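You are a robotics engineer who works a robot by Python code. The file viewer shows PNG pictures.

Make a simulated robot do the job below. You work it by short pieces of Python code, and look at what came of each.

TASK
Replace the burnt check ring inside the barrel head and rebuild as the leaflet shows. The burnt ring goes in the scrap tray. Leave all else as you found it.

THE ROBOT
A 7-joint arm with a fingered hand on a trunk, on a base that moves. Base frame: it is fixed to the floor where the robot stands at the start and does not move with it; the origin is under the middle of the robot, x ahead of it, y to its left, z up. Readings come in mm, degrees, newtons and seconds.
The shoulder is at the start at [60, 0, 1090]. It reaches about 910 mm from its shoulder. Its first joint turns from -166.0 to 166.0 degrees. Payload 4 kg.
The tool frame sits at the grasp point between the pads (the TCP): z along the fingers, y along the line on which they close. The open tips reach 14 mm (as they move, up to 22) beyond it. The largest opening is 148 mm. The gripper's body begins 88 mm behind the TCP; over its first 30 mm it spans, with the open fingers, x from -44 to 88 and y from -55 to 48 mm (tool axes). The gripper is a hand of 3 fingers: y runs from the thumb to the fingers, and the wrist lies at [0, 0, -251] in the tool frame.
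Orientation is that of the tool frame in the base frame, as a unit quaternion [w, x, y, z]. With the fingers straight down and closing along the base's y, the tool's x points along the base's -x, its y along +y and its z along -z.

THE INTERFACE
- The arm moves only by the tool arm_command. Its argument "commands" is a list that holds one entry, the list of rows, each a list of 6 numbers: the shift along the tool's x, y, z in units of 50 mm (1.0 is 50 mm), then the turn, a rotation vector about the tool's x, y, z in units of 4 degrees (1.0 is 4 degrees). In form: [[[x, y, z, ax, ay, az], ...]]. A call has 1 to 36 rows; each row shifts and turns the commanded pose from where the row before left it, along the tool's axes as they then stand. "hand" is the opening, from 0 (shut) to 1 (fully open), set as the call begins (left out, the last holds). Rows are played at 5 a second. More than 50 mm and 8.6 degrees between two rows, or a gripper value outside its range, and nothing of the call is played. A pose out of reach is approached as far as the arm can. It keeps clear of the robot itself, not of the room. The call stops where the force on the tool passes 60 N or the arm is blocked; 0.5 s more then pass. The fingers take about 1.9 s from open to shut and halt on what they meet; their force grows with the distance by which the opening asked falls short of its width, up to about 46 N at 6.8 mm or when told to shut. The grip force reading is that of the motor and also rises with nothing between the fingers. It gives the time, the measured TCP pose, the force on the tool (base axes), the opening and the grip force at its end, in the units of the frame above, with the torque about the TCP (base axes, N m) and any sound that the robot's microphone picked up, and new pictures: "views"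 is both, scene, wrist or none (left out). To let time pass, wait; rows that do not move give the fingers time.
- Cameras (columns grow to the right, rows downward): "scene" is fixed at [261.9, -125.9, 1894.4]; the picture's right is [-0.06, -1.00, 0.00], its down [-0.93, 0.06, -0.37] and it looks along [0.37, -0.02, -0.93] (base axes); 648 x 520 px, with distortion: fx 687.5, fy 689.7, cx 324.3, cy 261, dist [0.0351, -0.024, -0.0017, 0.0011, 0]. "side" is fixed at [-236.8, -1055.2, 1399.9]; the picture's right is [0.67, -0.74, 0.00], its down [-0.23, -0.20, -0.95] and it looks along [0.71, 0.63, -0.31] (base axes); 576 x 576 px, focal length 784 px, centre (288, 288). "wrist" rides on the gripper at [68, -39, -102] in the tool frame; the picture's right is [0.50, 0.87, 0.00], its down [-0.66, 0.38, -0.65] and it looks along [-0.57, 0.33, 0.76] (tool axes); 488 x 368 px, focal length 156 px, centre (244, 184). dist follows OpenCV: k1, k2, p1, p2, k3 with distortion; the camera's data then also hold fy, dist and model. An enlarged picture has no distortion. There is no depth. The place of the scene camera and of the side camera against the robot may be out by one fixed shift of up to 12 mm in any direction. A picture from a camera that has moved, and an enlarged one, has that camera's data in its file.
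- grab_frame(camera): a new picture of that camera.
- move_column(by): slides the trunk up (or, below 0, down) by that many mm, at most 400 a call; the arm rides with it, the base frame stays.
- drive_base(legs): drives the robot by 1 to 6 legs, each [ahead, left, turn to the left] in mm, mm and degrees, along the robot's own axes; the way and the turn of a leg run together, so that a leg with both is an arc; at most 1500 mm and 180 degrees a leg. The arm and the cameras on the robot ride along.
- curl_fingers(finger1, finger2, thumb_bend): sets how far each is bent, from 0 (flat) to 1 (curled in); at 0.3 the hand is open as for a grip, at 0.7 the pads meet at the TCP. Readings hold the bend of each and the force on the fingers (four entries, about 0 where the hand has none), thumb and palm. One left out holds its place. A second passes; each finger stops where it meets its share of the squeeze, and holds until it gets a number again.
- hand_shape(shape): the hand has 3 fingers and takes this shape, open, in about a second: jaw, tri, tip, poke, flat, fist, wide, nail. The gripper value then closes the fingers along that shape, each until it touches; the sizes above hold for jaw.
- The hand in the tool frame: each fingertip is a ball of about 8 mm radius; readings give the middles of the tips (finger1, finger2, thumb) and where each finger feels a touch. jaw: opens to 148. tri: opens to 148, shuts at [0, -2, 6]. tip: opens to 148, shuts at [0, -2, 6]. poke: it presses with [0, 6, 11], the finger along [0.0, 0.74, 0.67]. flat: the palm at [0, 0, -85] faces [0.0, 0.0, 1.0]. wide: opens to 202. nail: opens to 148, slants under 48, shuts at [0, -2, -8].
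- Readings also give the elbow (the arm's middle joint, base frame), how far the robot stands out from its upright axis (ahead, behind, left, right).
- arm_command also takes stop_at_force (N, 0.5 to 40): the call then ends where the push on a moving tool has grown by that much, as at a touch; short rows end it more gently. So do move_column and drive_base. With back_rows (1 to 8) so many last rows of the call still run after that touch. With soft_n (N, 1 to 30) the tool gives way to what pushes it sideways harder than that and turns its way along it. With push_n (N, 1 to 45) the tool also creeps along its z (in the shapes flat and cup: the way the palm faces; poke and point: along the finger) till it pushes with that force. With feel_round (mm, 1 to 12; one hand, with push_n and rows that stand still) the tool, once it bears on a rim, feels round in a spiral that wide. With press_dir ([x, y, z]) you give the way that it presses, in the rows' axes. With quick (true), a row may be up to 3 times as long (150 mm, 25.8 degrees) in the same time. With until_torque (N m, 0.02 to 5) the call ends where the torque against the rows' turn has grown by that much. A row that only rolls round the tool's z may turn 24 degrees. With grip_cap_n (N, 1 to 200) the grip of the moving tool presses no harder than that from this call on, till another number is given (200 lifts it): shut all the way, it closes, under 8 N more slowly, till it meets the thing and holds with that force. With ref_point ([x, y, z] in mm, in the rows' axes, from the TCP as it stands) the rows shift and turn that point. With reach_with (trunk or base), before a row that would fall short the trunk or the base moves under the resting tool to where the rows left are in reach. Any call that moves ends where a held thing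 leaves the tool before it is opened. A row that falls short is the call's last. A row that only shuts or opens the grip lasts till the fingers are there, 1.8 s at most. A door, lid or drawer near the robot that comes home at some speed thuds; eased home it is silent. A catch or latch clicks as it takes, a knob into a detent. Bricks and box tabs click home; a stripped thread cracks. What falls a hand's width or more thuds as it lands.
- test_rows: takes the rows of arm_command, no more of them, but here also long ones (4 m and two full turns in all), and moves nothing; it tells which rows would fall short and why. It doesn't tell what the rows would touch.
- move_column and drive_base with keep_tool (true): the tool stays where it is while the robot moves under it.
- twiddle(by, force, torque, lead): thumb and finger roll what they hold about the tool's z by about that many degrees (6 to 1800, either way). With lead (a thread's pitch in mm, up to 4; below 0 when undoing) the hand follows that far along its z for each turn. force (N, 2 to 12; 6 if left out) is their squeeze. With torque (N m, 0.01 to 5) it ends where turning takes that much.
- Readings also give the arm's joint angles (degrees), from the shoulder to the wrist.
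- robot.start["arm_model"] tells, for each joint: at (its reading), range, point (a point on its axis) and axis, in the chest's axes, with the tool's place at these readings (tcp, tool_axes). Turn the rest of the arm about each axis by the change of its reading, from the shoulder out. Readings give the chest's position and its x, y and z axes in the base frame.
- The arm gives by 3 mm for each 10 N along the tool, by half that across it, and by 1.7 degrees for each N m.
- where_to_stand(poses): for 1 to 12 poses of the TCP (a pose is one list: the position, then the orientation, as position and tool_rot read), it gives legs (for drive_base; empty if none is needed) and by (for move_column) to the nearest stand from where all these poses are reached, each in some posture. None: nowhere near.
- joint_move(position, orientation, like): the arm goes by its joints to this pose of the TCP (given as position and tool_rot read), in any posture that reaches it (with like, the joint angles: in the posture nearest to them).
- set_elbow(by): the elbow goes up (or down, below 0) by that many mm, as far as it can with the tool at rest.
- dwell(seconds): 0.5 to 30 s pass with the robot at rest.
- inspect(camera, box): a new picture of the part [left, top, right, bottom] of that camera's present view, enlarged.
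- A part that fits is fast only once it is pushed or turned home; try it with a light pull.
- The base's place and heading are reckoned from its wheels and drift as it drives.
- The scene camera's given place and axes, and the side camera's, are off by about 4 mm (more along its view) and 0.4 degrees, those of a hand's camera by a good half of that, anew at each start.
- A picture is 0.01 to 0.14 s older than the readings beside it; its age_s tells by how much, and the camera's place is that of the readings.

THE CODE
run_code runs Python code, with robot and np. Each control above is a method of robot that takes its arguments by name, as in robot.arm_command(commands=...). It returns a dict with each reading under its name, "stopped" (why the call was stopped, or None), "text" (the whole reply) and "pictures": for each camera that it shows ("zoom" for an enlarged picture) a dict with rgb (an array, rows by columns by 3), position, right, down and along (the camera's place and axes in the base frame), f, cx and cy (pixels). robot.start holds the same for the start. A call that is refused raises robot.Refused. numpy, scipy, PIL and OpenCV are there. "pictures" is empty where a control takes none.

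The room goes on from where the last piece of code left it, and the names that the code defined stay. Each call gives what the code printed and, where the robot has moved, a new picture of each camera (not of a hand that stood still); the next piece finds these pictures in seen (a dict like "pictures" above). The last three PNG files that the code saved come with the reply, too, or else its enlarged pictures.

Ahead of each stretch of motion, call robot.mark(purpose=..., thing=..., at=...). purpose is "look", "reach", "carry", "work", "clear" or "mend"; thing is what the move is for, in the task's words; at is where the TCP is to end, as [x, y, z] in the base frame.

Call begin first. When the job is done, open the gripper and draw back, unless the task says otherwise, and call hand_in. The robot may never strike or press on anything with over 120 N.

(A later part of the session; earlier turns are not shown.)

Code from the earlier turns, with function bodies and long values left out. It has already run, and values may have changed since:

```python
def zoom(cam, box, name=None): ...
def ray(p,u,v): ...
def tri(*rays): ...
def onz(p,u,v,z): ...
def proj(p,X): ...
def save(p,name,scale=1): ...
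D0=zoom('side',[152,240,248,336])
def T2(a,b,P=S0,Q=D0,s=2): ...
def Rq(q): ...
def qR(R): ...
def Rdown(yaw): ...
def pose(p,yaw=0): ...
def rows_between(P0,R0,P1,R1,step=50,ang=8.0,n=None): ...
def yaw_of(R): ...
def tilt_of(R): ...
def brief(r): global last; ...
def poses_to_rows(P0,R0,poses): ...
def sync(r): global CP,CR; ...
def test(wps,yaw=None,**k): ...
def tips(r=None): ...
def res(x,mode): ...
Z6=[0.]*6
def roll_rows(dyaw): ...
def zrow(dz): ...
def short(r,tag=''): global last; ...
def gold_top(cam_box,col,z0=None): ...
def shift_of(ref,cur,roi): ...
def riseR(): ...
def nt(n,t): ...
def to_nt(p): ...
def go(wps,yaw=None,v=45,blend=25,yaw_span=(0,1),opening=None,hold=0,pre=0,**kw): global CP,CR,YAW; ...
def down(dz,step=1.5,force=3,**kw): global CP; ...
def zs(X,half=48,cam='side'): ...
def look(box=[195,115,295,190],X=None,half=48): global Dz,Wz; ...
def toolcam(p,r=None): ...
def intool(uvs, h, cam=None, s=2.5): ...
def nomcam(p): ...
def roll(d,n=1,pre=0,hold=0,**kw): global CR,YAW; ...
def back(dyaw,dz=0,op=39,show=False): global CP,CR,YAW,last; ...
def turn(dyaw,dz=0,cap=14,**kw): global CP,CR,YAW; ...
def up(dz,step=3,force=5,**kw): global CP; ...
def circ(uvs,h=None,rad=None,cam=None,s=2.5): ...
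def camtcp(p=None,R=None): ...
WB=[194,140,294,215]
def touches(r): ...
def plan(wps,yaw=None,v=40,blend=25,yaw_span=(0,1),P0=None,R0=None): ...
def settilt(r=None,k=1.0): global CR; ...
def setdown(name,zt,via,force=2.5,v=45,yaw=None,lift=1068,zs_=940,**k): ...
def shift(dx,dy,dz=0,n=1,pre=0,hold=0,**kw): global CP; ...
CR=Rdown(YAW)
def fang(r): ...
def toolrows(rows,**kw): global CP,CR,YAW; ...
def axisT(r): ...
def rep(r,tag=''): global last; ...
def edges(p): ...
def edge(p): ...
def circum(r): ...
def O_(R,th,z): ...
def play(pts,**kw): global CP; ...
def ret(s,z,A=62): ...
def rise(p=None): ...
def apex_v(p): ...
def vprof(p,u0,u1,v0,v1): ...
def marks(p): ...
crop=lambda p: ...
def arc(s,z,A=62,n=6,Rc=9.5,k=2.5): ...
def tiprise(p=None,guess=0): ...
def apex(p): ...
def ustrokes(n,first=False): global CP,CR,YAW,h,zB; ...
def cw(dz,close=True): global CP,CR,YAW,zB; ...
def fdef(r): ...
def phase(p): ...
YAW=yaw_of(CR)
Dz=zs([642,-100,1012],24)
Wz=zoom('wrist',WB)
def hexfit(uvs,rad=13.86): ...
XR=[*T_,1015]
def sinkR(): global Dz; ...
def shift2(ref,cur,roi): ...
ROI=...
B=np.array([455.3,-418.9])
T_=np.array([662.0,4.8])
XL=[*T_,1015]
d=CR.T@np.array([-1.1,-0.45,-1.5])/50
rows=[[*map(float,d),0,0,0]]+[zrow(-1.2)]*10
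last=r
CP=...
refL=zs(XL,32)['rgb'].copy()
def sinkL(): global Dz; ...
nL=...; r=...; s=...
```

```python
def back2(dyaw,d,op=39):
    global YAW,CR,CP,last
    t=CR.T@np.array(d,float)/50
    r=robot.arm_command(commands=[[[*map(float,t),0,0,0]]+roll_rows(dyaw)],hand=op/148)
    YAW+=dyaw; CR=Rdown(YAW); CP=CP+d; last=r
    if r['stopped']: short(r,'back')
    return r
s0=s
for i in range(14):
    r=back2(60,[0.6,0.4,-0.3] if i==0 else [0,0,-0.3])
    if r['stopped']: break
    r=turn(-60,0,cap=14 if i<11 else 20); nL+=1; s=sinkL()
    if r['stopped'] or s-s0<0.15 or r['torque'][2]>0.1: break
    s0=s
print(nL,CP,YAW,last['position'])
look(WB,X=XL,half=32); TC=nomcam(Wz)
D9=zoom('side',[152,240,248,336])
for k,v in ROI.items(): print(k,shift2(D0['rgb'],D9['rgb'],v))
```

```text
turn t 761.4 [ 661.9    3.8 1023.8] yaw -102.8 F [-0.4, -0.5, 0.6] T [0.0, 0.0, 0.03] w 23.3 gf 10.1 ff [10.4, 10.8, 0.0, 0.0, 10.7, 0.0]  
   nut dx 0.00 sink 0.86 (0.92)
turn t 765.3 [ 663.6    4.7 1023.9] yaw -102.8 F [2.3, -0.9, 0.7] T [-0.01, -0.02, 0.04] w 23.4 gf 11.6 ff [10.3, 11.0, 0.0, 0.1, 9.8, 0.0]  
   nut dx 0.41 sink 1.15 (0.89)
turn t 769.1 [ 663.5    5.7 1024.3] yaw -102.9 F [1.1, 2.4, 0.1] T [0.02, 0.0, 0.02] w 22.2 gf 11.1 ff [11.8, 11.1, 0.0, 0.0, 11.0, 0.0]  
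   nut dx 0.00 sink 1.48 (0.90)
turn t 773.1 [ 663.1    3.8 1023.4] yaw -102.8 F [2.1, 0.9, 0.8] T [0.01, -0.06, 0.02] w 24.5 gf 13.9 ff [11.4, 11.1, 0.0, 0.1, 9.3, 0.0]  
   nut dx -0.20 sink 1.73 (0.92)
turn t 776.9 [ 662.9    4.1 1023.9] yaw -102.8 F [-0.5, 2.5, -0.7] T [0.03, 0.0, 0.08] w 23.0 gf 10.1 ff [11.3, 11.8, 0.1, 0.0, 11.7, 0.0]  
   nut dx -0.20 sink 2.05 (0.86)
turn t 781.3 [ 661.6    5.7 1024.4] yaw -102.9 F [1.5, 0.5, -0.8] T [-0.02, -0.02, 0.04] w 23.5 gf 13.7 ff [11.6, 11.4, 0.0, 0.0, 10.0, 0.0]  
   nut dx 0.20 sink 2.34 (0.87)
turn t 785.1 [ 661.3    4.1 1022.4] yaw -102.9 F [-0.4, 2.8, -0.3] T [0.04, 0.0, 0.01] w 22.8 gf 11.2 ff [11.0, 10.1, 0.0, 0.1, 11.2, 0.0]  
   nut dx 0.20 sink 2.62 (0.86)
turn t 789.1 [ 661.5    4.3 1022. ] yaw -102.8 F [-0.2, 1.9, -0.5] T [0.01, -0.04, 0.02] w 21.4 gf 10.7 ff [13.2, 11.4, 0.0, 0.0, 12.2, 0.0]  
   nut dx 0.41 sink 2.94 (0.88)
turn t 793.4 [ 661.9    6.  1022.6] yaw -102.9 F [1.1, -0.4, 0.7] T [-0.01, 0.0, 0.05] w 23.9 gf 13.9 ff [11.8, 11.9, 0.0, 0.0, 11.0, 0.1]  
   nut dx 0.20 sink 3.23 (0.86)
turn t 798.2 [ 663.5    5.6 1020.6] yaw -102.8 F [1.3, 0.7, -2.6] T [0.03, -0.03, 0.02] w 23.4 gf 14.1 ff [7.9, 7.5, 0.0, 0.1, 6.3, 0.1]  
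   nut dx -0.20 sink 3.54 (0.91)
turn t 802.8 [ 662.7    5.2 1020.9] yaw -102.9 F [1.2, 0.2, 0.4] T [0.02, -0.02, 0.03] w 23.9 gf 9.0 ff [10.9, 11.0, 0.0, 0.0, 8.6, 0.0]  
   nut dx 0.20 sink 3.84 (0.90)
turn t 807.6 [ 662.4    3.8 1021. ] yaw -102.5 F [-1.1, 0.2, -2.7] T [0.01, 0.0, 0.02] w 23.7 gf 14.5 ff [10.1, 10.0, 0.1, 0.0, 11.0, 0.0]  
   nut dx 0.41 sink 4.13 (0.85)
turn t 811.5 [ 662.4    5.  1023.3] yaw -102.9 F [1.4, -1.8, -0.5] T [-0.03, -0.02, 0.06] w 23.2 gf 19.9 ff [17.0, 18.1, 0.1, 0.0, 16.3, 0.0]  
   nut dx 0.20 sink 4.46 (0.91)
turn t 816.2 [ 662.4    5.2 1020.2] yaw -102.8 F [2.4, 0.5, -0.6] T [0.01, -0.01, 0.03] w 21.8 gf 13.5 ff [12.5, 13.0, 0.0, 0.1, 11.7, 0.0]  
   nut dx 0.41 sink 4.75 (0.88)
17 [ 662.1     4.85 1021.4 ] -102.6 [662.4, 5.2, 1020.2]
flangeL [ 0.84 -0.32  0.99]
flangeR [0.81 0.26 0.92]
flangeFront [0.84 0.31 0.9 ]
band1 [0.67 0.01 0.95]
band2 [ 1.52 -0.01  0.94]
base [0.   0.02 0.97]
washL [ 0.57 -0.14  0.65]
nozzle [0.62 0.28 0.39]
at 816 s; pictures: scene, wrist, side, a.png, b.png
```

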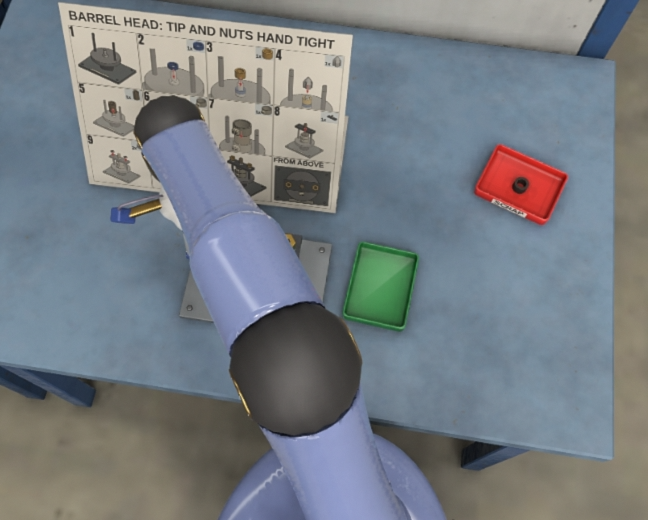

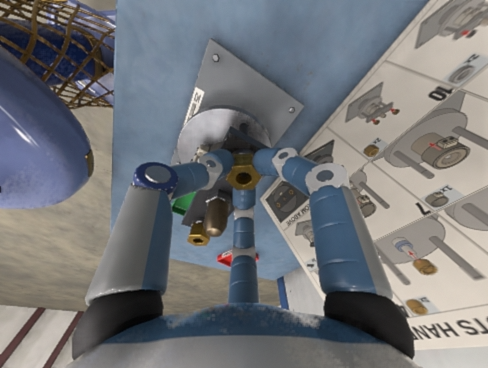

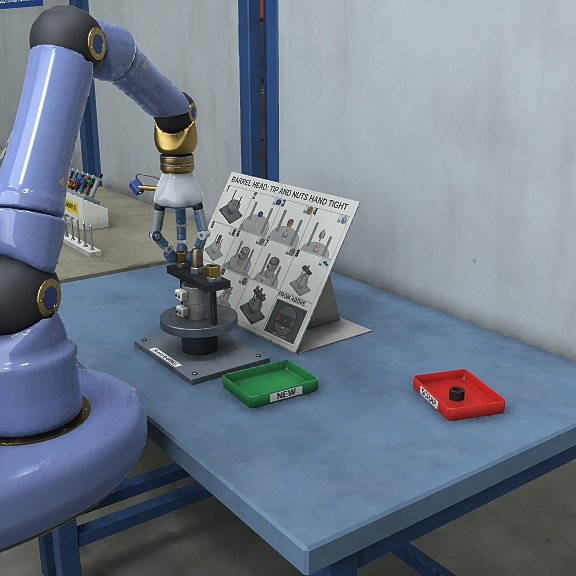

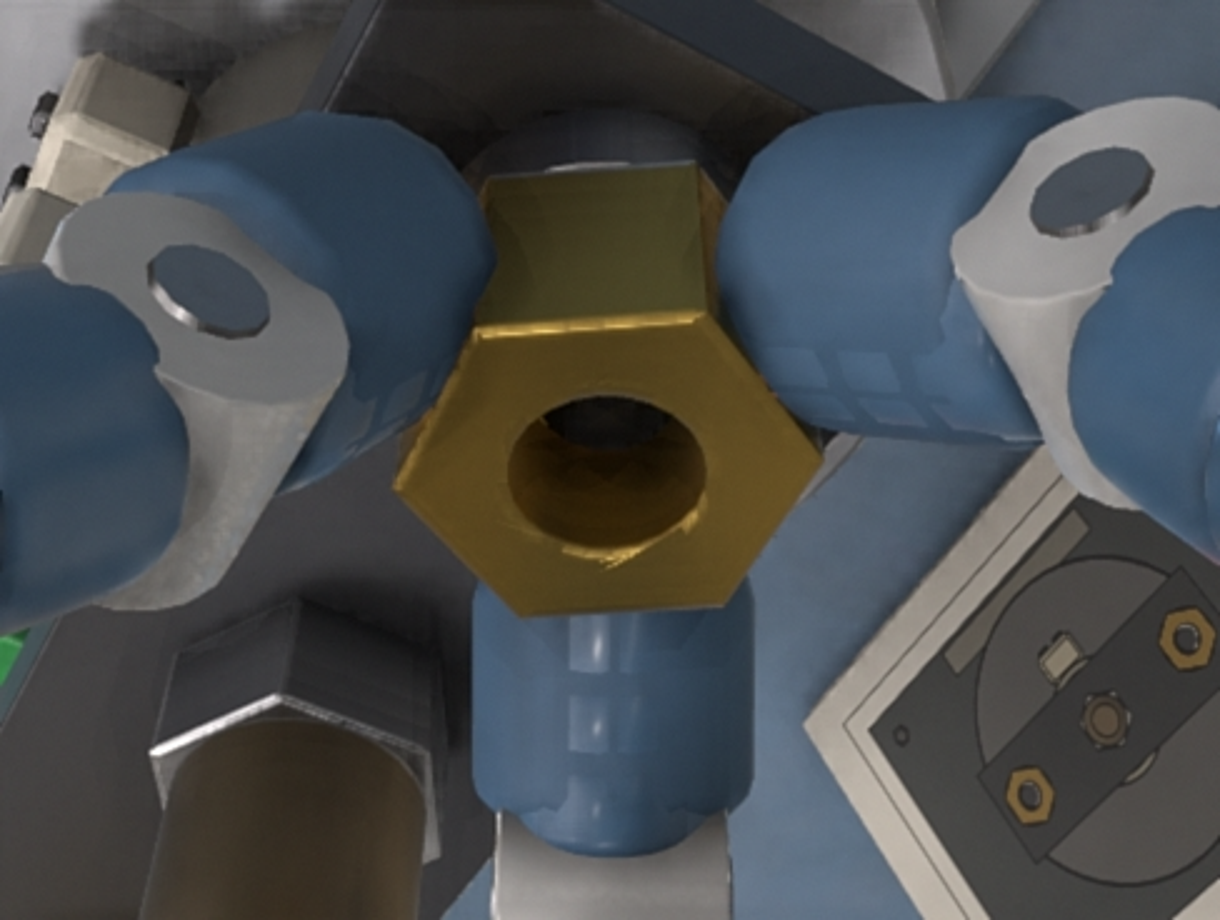

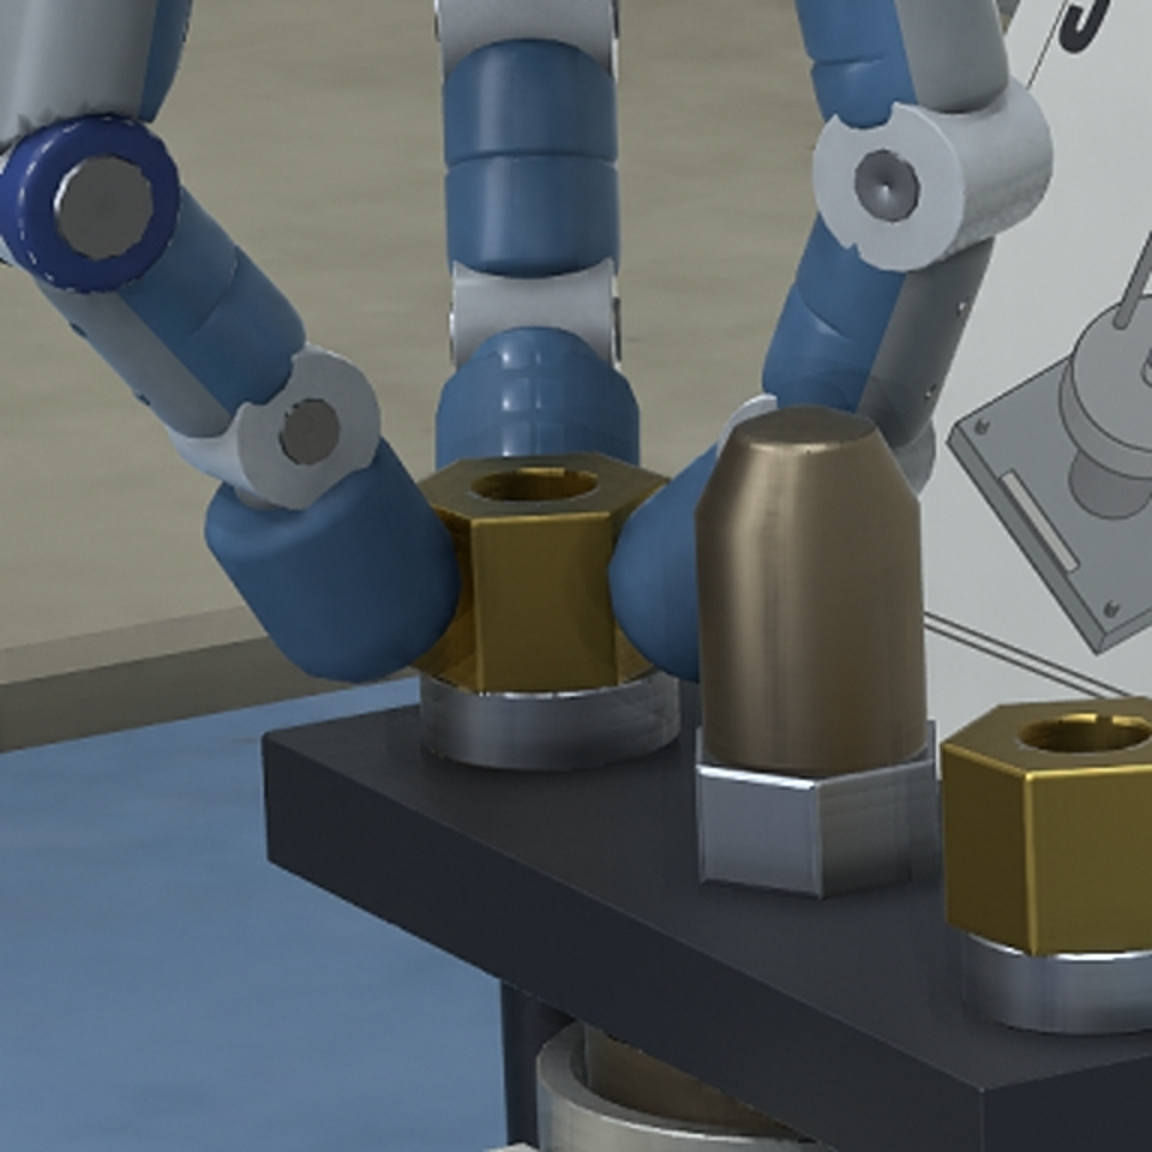

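```python
def firm(yend,cap=30,T=0.2,step=5):
    r=robot.arm_command(commands=[[Z6,Z6]],hand=0.05,grip_cap_n=cap); short(r,'grip')
    d=yend-YAW; r=roll(d,int(np.ceil(abs(d)/step)),hold=2,until_torque=T); print(r['fingertips'],YAW); return r
def flange():
    D9=zoom('side',[152,240,248,336])
    print({k:shift2(D0['rgb'],D9['rgb'],ROI[k]).tolist() for k in ('flangeL','flangeR','flangeFront')}); return D9
r=back2(60,[0,0,-0.1])
r=firm(-102.6,step=7.5); nL+=1; s=sinkL(); flange()
look(WB,X=XL,half=32); TC=nomcam(Wz)
```

```text
grip t 819.9 [ 661.9    3.9 1019.7] yaw -42.8 F [1.8, 0.5, 0.1] T [0.01, 0.01, 0.07] w 23.6 gf 20.8 ff [17.6, 18.3, 0.0, 0.0, 16.0, 0.0]  
roll t 822.3 [ 661.7    3.1 1018.1] yaw -102.4 F [-1.6, -0.8, -0.4] T [-0.01, 0.02, 0.05] w 24.4 gf 29.1 ff [22.7, 23.3, 0.1, 0.0, 22.9, 0.1]  
[[15.4, 7.9, 3.9], [-14.9, 7.3, 4.6], [0.3, -16.0, 3.5]] -102.6
   nut dx 0.00 sink 5.03 (0.88)
{'flangeL': [0.87, -0.1, 0.98], 'flangeR': [0.81, 0.23, 0.91], 'flangeFront': [0.87, 0.23, 0.86]}
at 822 s; pictures: scene, wrist, side, a.png, b.png
```

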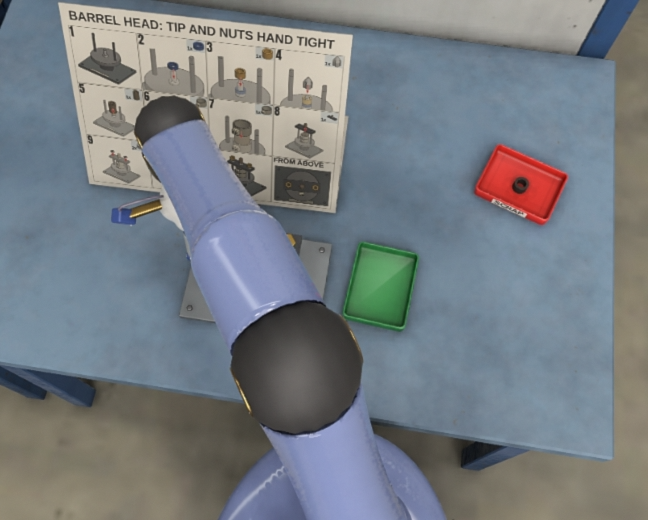

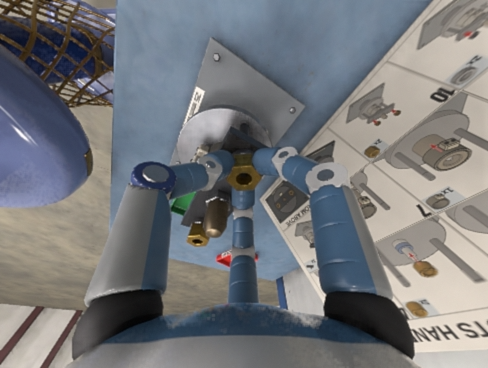

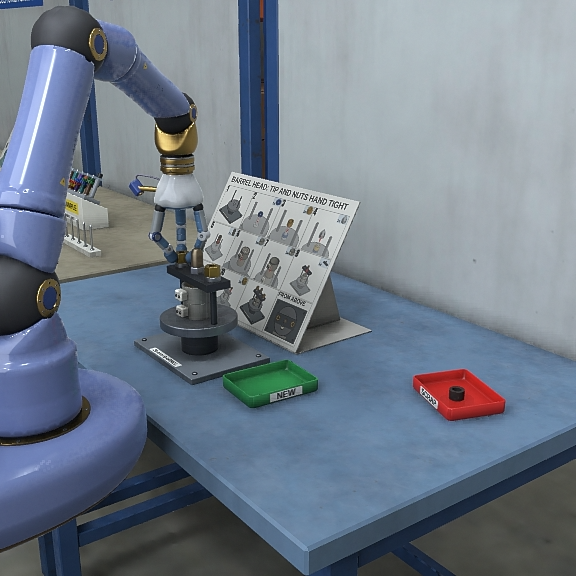

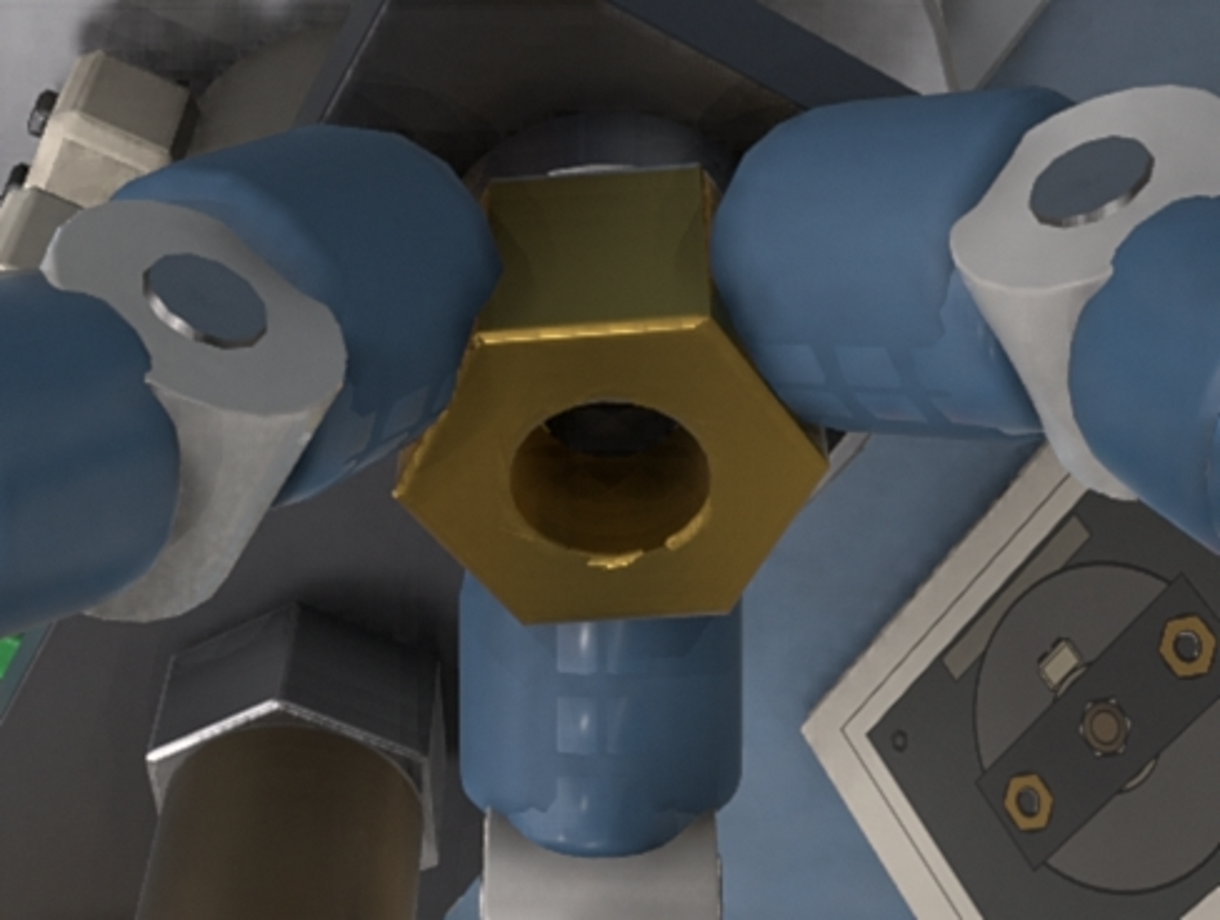

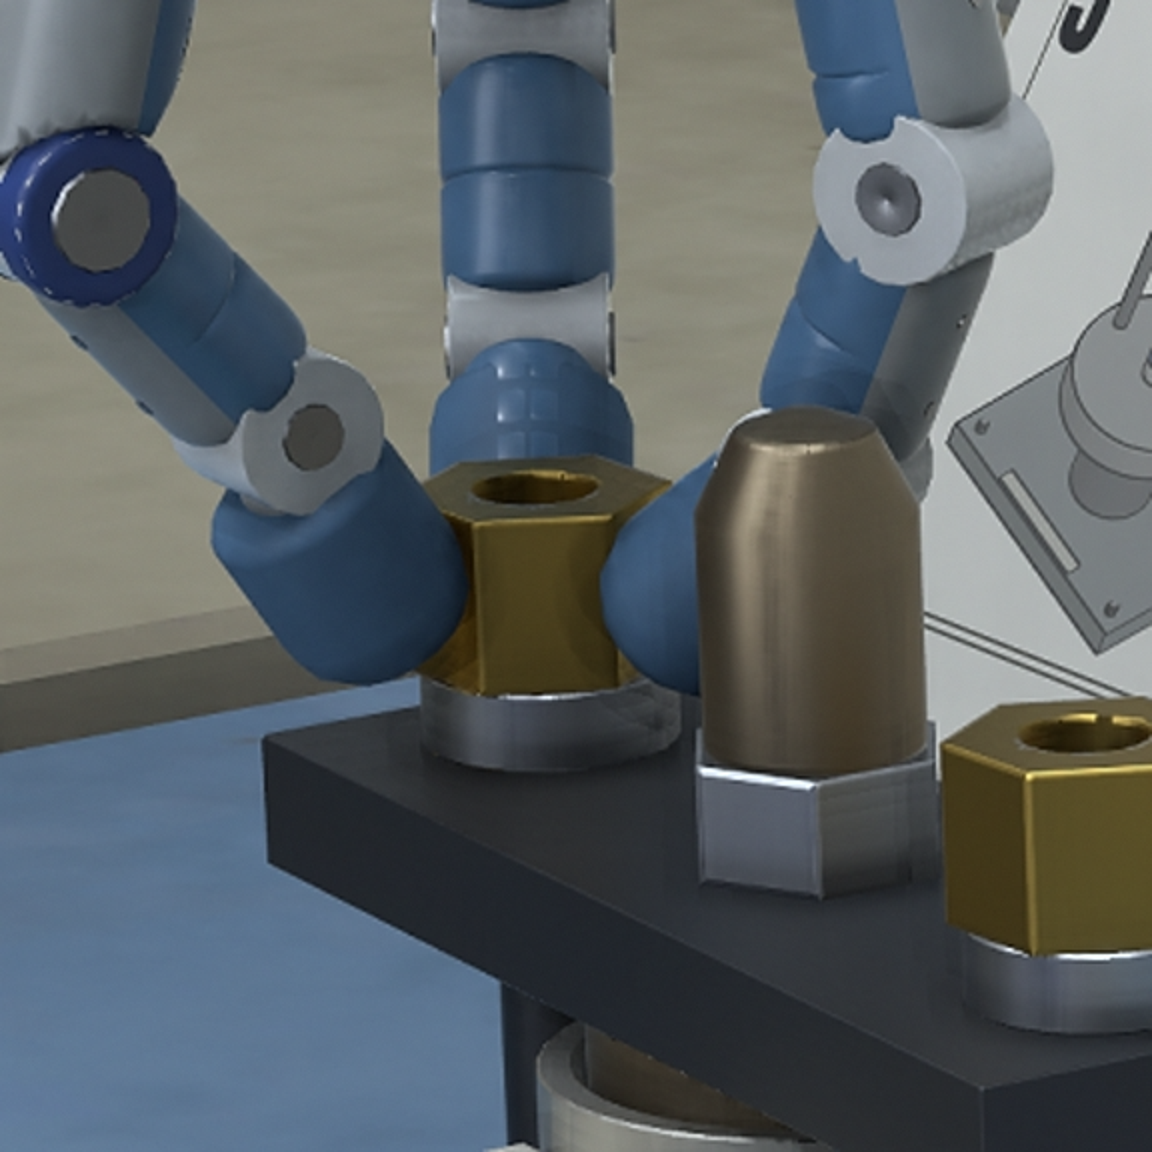

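```python
r=back2(60,[0,0.4,0.8])
r=firm(-102.6,step=5); nL+=1; s=sinkL(); flange()
look(WB,X=XL,half=32); TC=nomcam(Wz)
```

```text
grip t 826.1 [ 662.6    4.6 1021.6] yaw -42.9 F [2.2, -1.2, -0.1] T [0.01, -0.05, 0.06] w 19.7 gf 21.6 ff [17.8, 19.7, 0.0, 0.0, 18.5, 0.0]  
roll t 829.8 [ 661.5    4.1 1021.1] yaw -96.8 F [0.0, -1.6, -0.6] T [-0.02, 0.01, 0.18] w 19.8 gf 30.2 ff [27.7, 28.5, 0.0, 0.0, 29.3, 0.0] stopped in row 12: the torque grew by the amount asked; the commanded pose is now the measured one 
[[15.0, 7.6, 5.1], [-14.6, 8.6, 5.5], [0.1, -16.3, 4.8]] -96.80954841866271
   nut dx 56.73 sink 31.48 (0.70)
{'flangeL': [0.84, 0.02, 0.99], 'flangeR': [0.8, 0.16, 0.91], 'flangeFront': [0.79, 0.19, 0.87]}
at 830 s; pictures: scene, wrist, side, a.png, b.png
```

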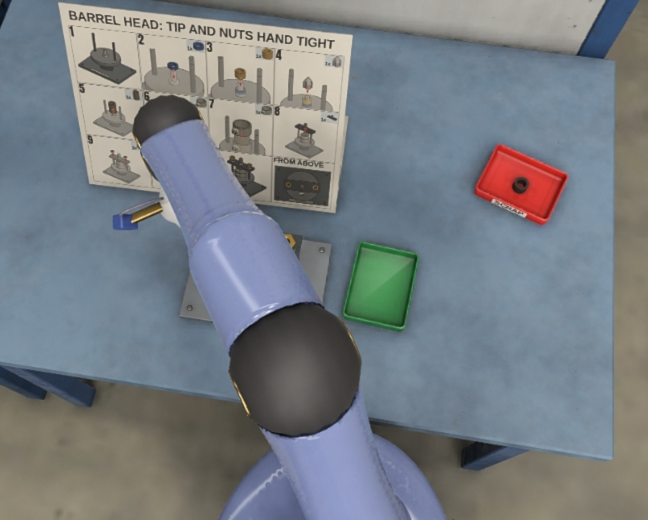

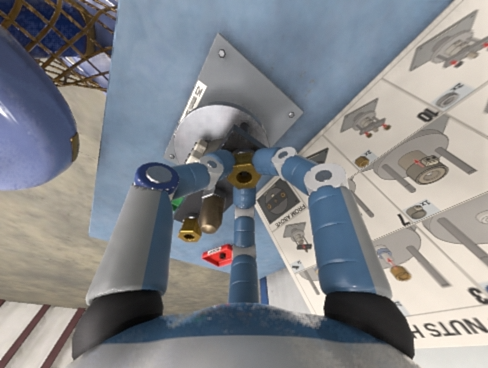

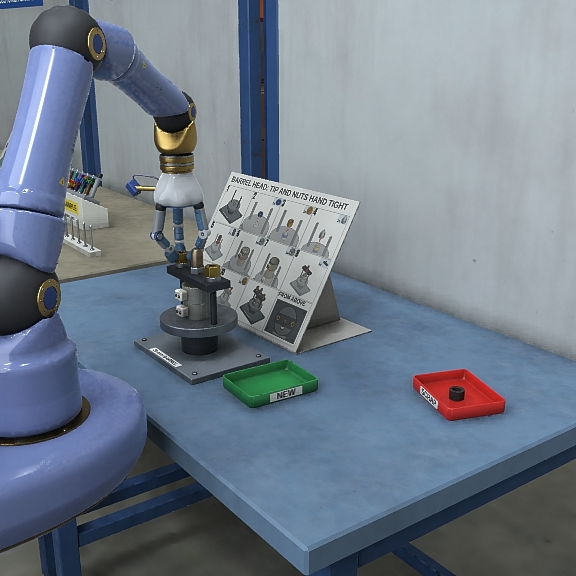

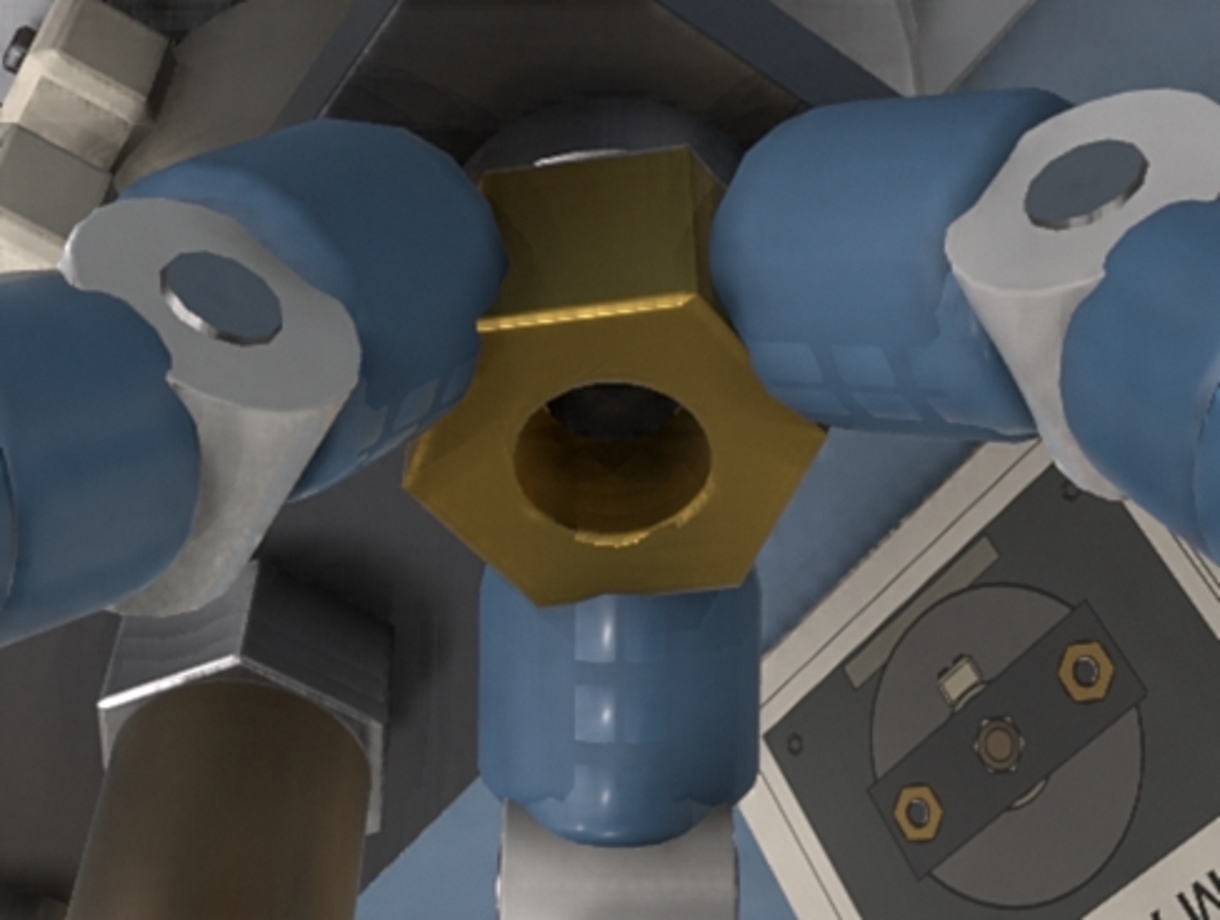

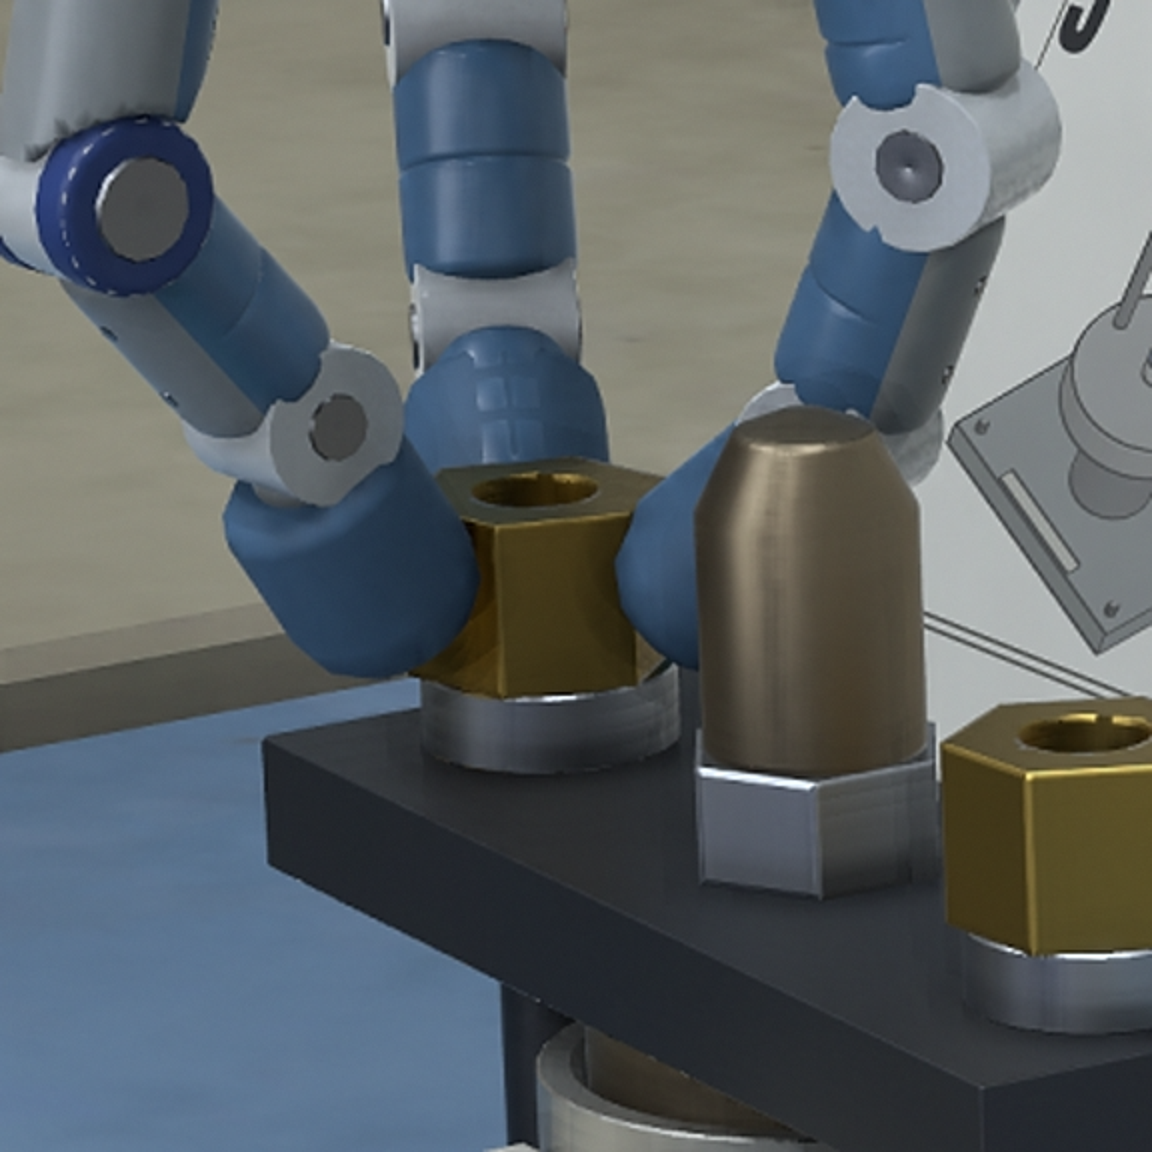

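```python
def nutang(uvs): return hexfit(uvs)[2]+YAW
print('nut at',nutang([(477,320),(696,291),(827,430),(741,586),(539,608),(402,485)]))
r=roll(-3,2,hold=2); print(r['fingertips'],YAW)
if r['torque'][2]<0.3:
    r=roll(-3,2,hold=2); print(r['fingertips'],YAW)
flange(); look(WB,X=XL,half=32); TC=nomcam(Wz)
```

```text
tool xy [ 1.44 -0.53] h 5.29 base offset [-0.36  1.49] rms 0.07
corner az -28.1 hand should turn by 8.7
nut at -88.09493250268068
roll t 830.6 [ 661.3    4.  1021. ] yaw -99.4 F [2.2, -1.3, -0.4] T [-0.01, -0.05, 0.29] w 19.8 gf 30.5 ff [29.1, 29.0, 0.0, 0.1, 29.2, 0.0]  
[[15.0, 7.6, 5.1], [-14.6, 8.6, 5.5], [0.1, -16.3, 4.8]] -99.80954841866271
roll t 831.6 [ 661.4    4.1 1021.2] yaw -102.3 F [-0.4, -0.1, 0.1] T [0.01, -0.02, 0.33] w 19.8 gf 29.7 ff [28.6, 28.8, 0.0, 0.0, 30.0, 0.0]  
[[15.0, 7.6, 5.1], [-14.6, 8.6, 5.5], [0.1, -16.3, 4.8]] -102.80954841866271
{'flangeL': [0.85, 0.03, 0.99], 'flangeR': [0.76, 0.15, 0.91], 'flangeFront': [0.78, 0.16, 0.87]}
at 832 s; pictures: scene, wrist, side, a.png, b.png
```

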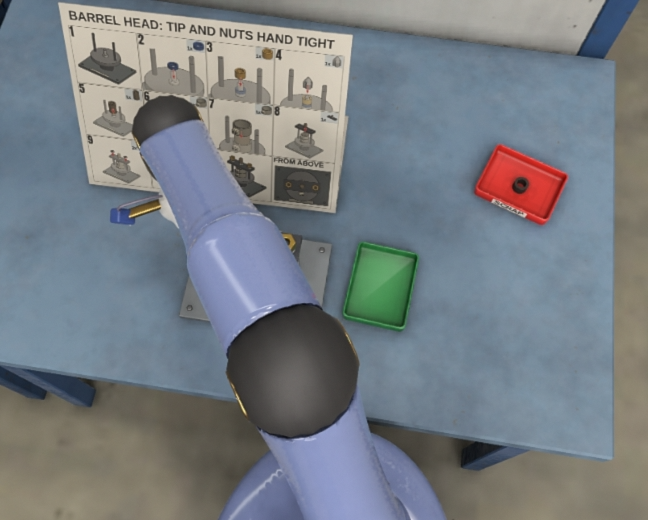

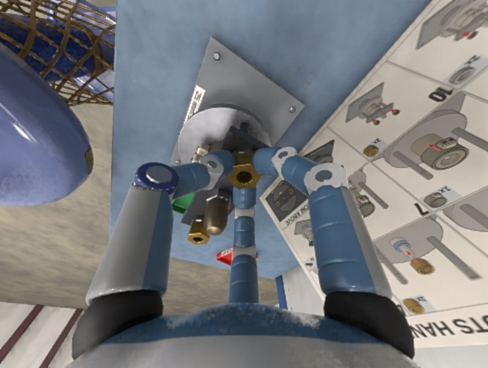

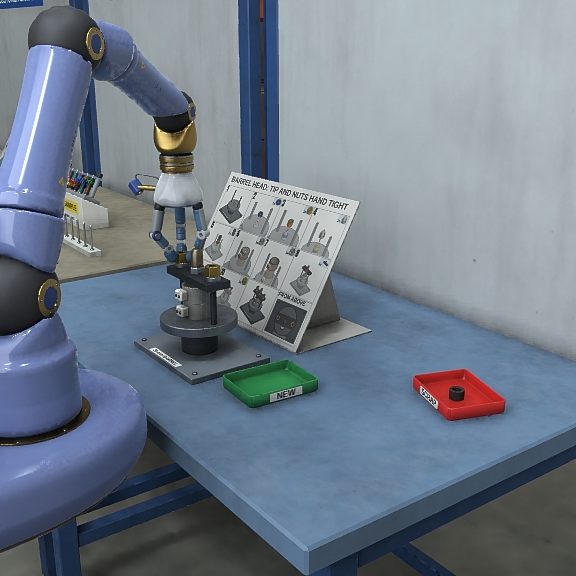

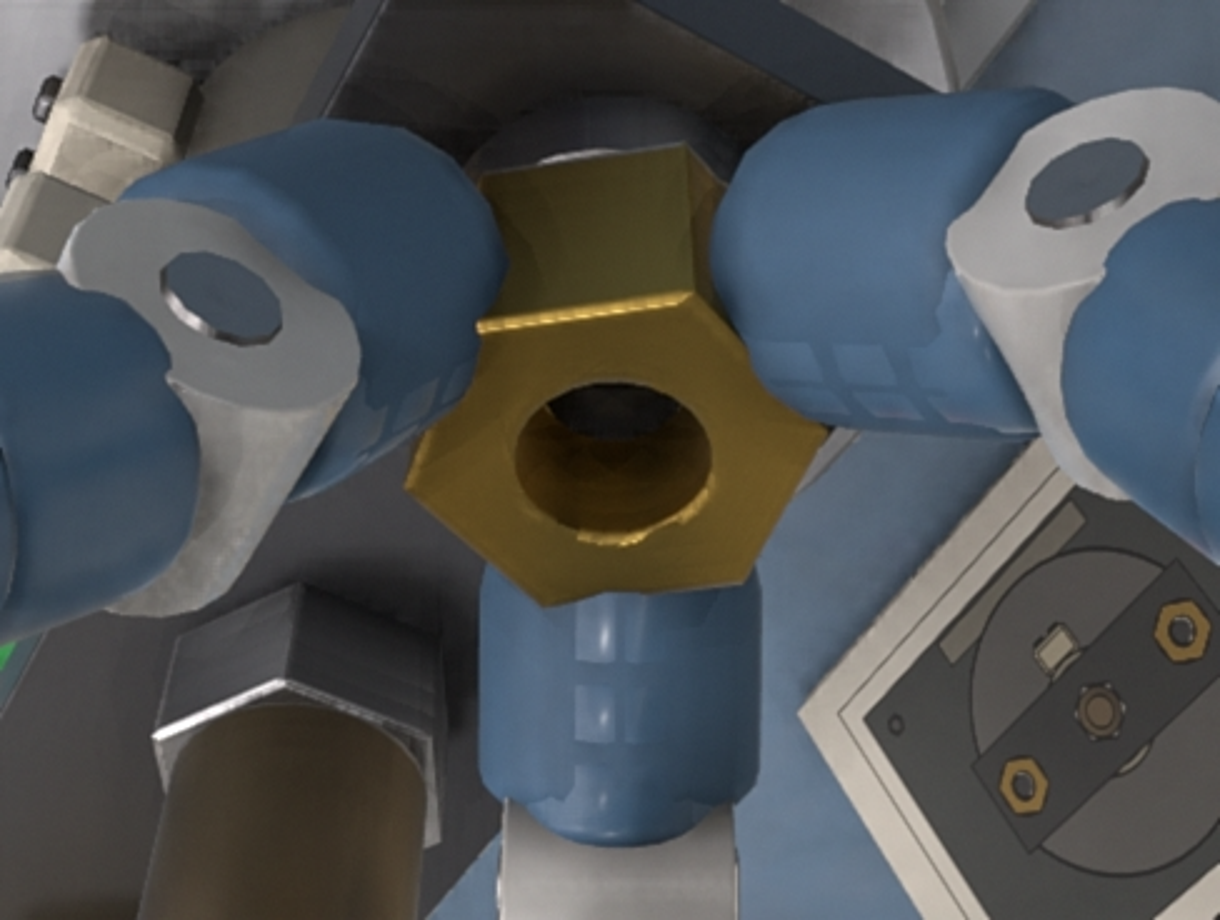

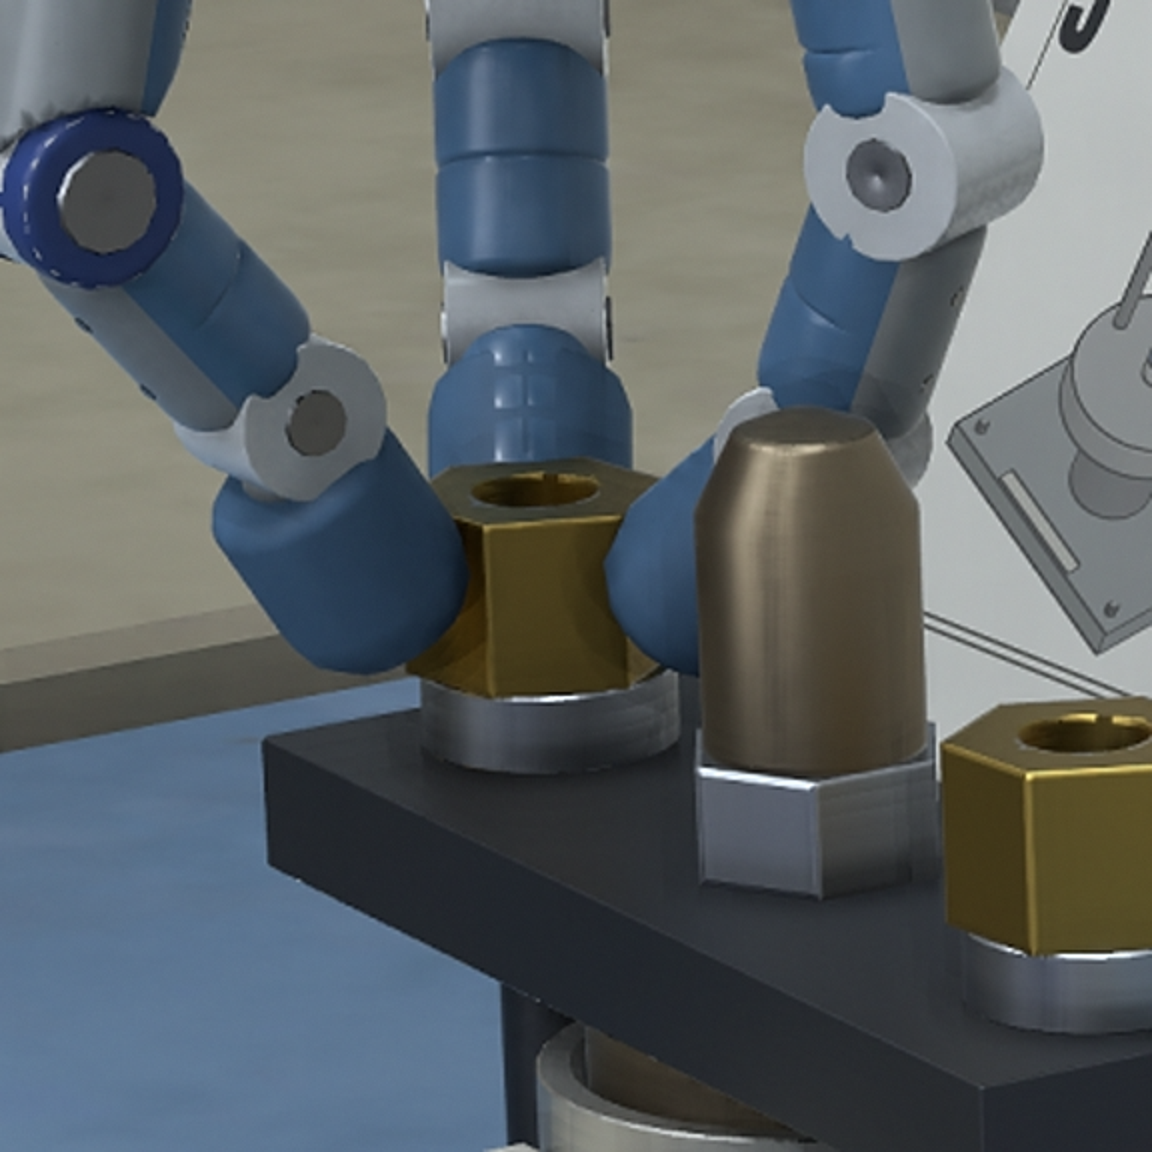

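```python
robot.mark(purpose='clear',thing='left nut',at=[662,4.5,1068])
r=robot.arm_command(commands=[[Z6]],hand=39/148); short(r,'open'); assert r['width']>33
CP=np.array([661.6,4.3,1021.2])
T_=np.array([640.0,-100.7])
robot.mark(purpose='reach',thing='right nut',at=[*T_,1021.5])
r=go([[*CP[:2],1072],[*T_,1072],[*T_,1021.5]],-102.6,v=25,blend=18,hold=1); last=r
look(WB,X=XR,half=32); TC=nomcam(Wz); flange();
```

```text
open t 832.8 [ 661.     4.3 1021.3] yaw -102.9 F [-0.7, -0.3, 0.1] T [0.0, 0.0, 0.01] w 39.5 gf 0.1 ff [0.0, 0.1, 0.0, 0.0, 0.0, 0.0]  
t 835.9 pos [ 640.5 -100.8 1022.4] yaw -102.9 tilt [ 0.2  -0.43] F [-0.9, 0.7, -0.3] T [0.01, -0.02, -0.02] w 38.9 gf 0.1 ff [0.1, 0.1, 0.0, 0.0, 0.0, 0.0] stop None
   > joints allow a turn about the tool's z of: [160.0, -250.0]
   meas-cmd [ 0.5 -0.1  0.9] joints [-26.7, 14.6, -4.7, 106.1, 0.8, 59.2, 23.2]
{'flangeL': [0.84, 0.03, 0.99], 'flangeR': [0.77, 0.03, 0.92], 'flangeFront': [0.8, 0.02, 0.85]}
at 836 s; pictures: scene, wrist, side, a.png, b.png
```

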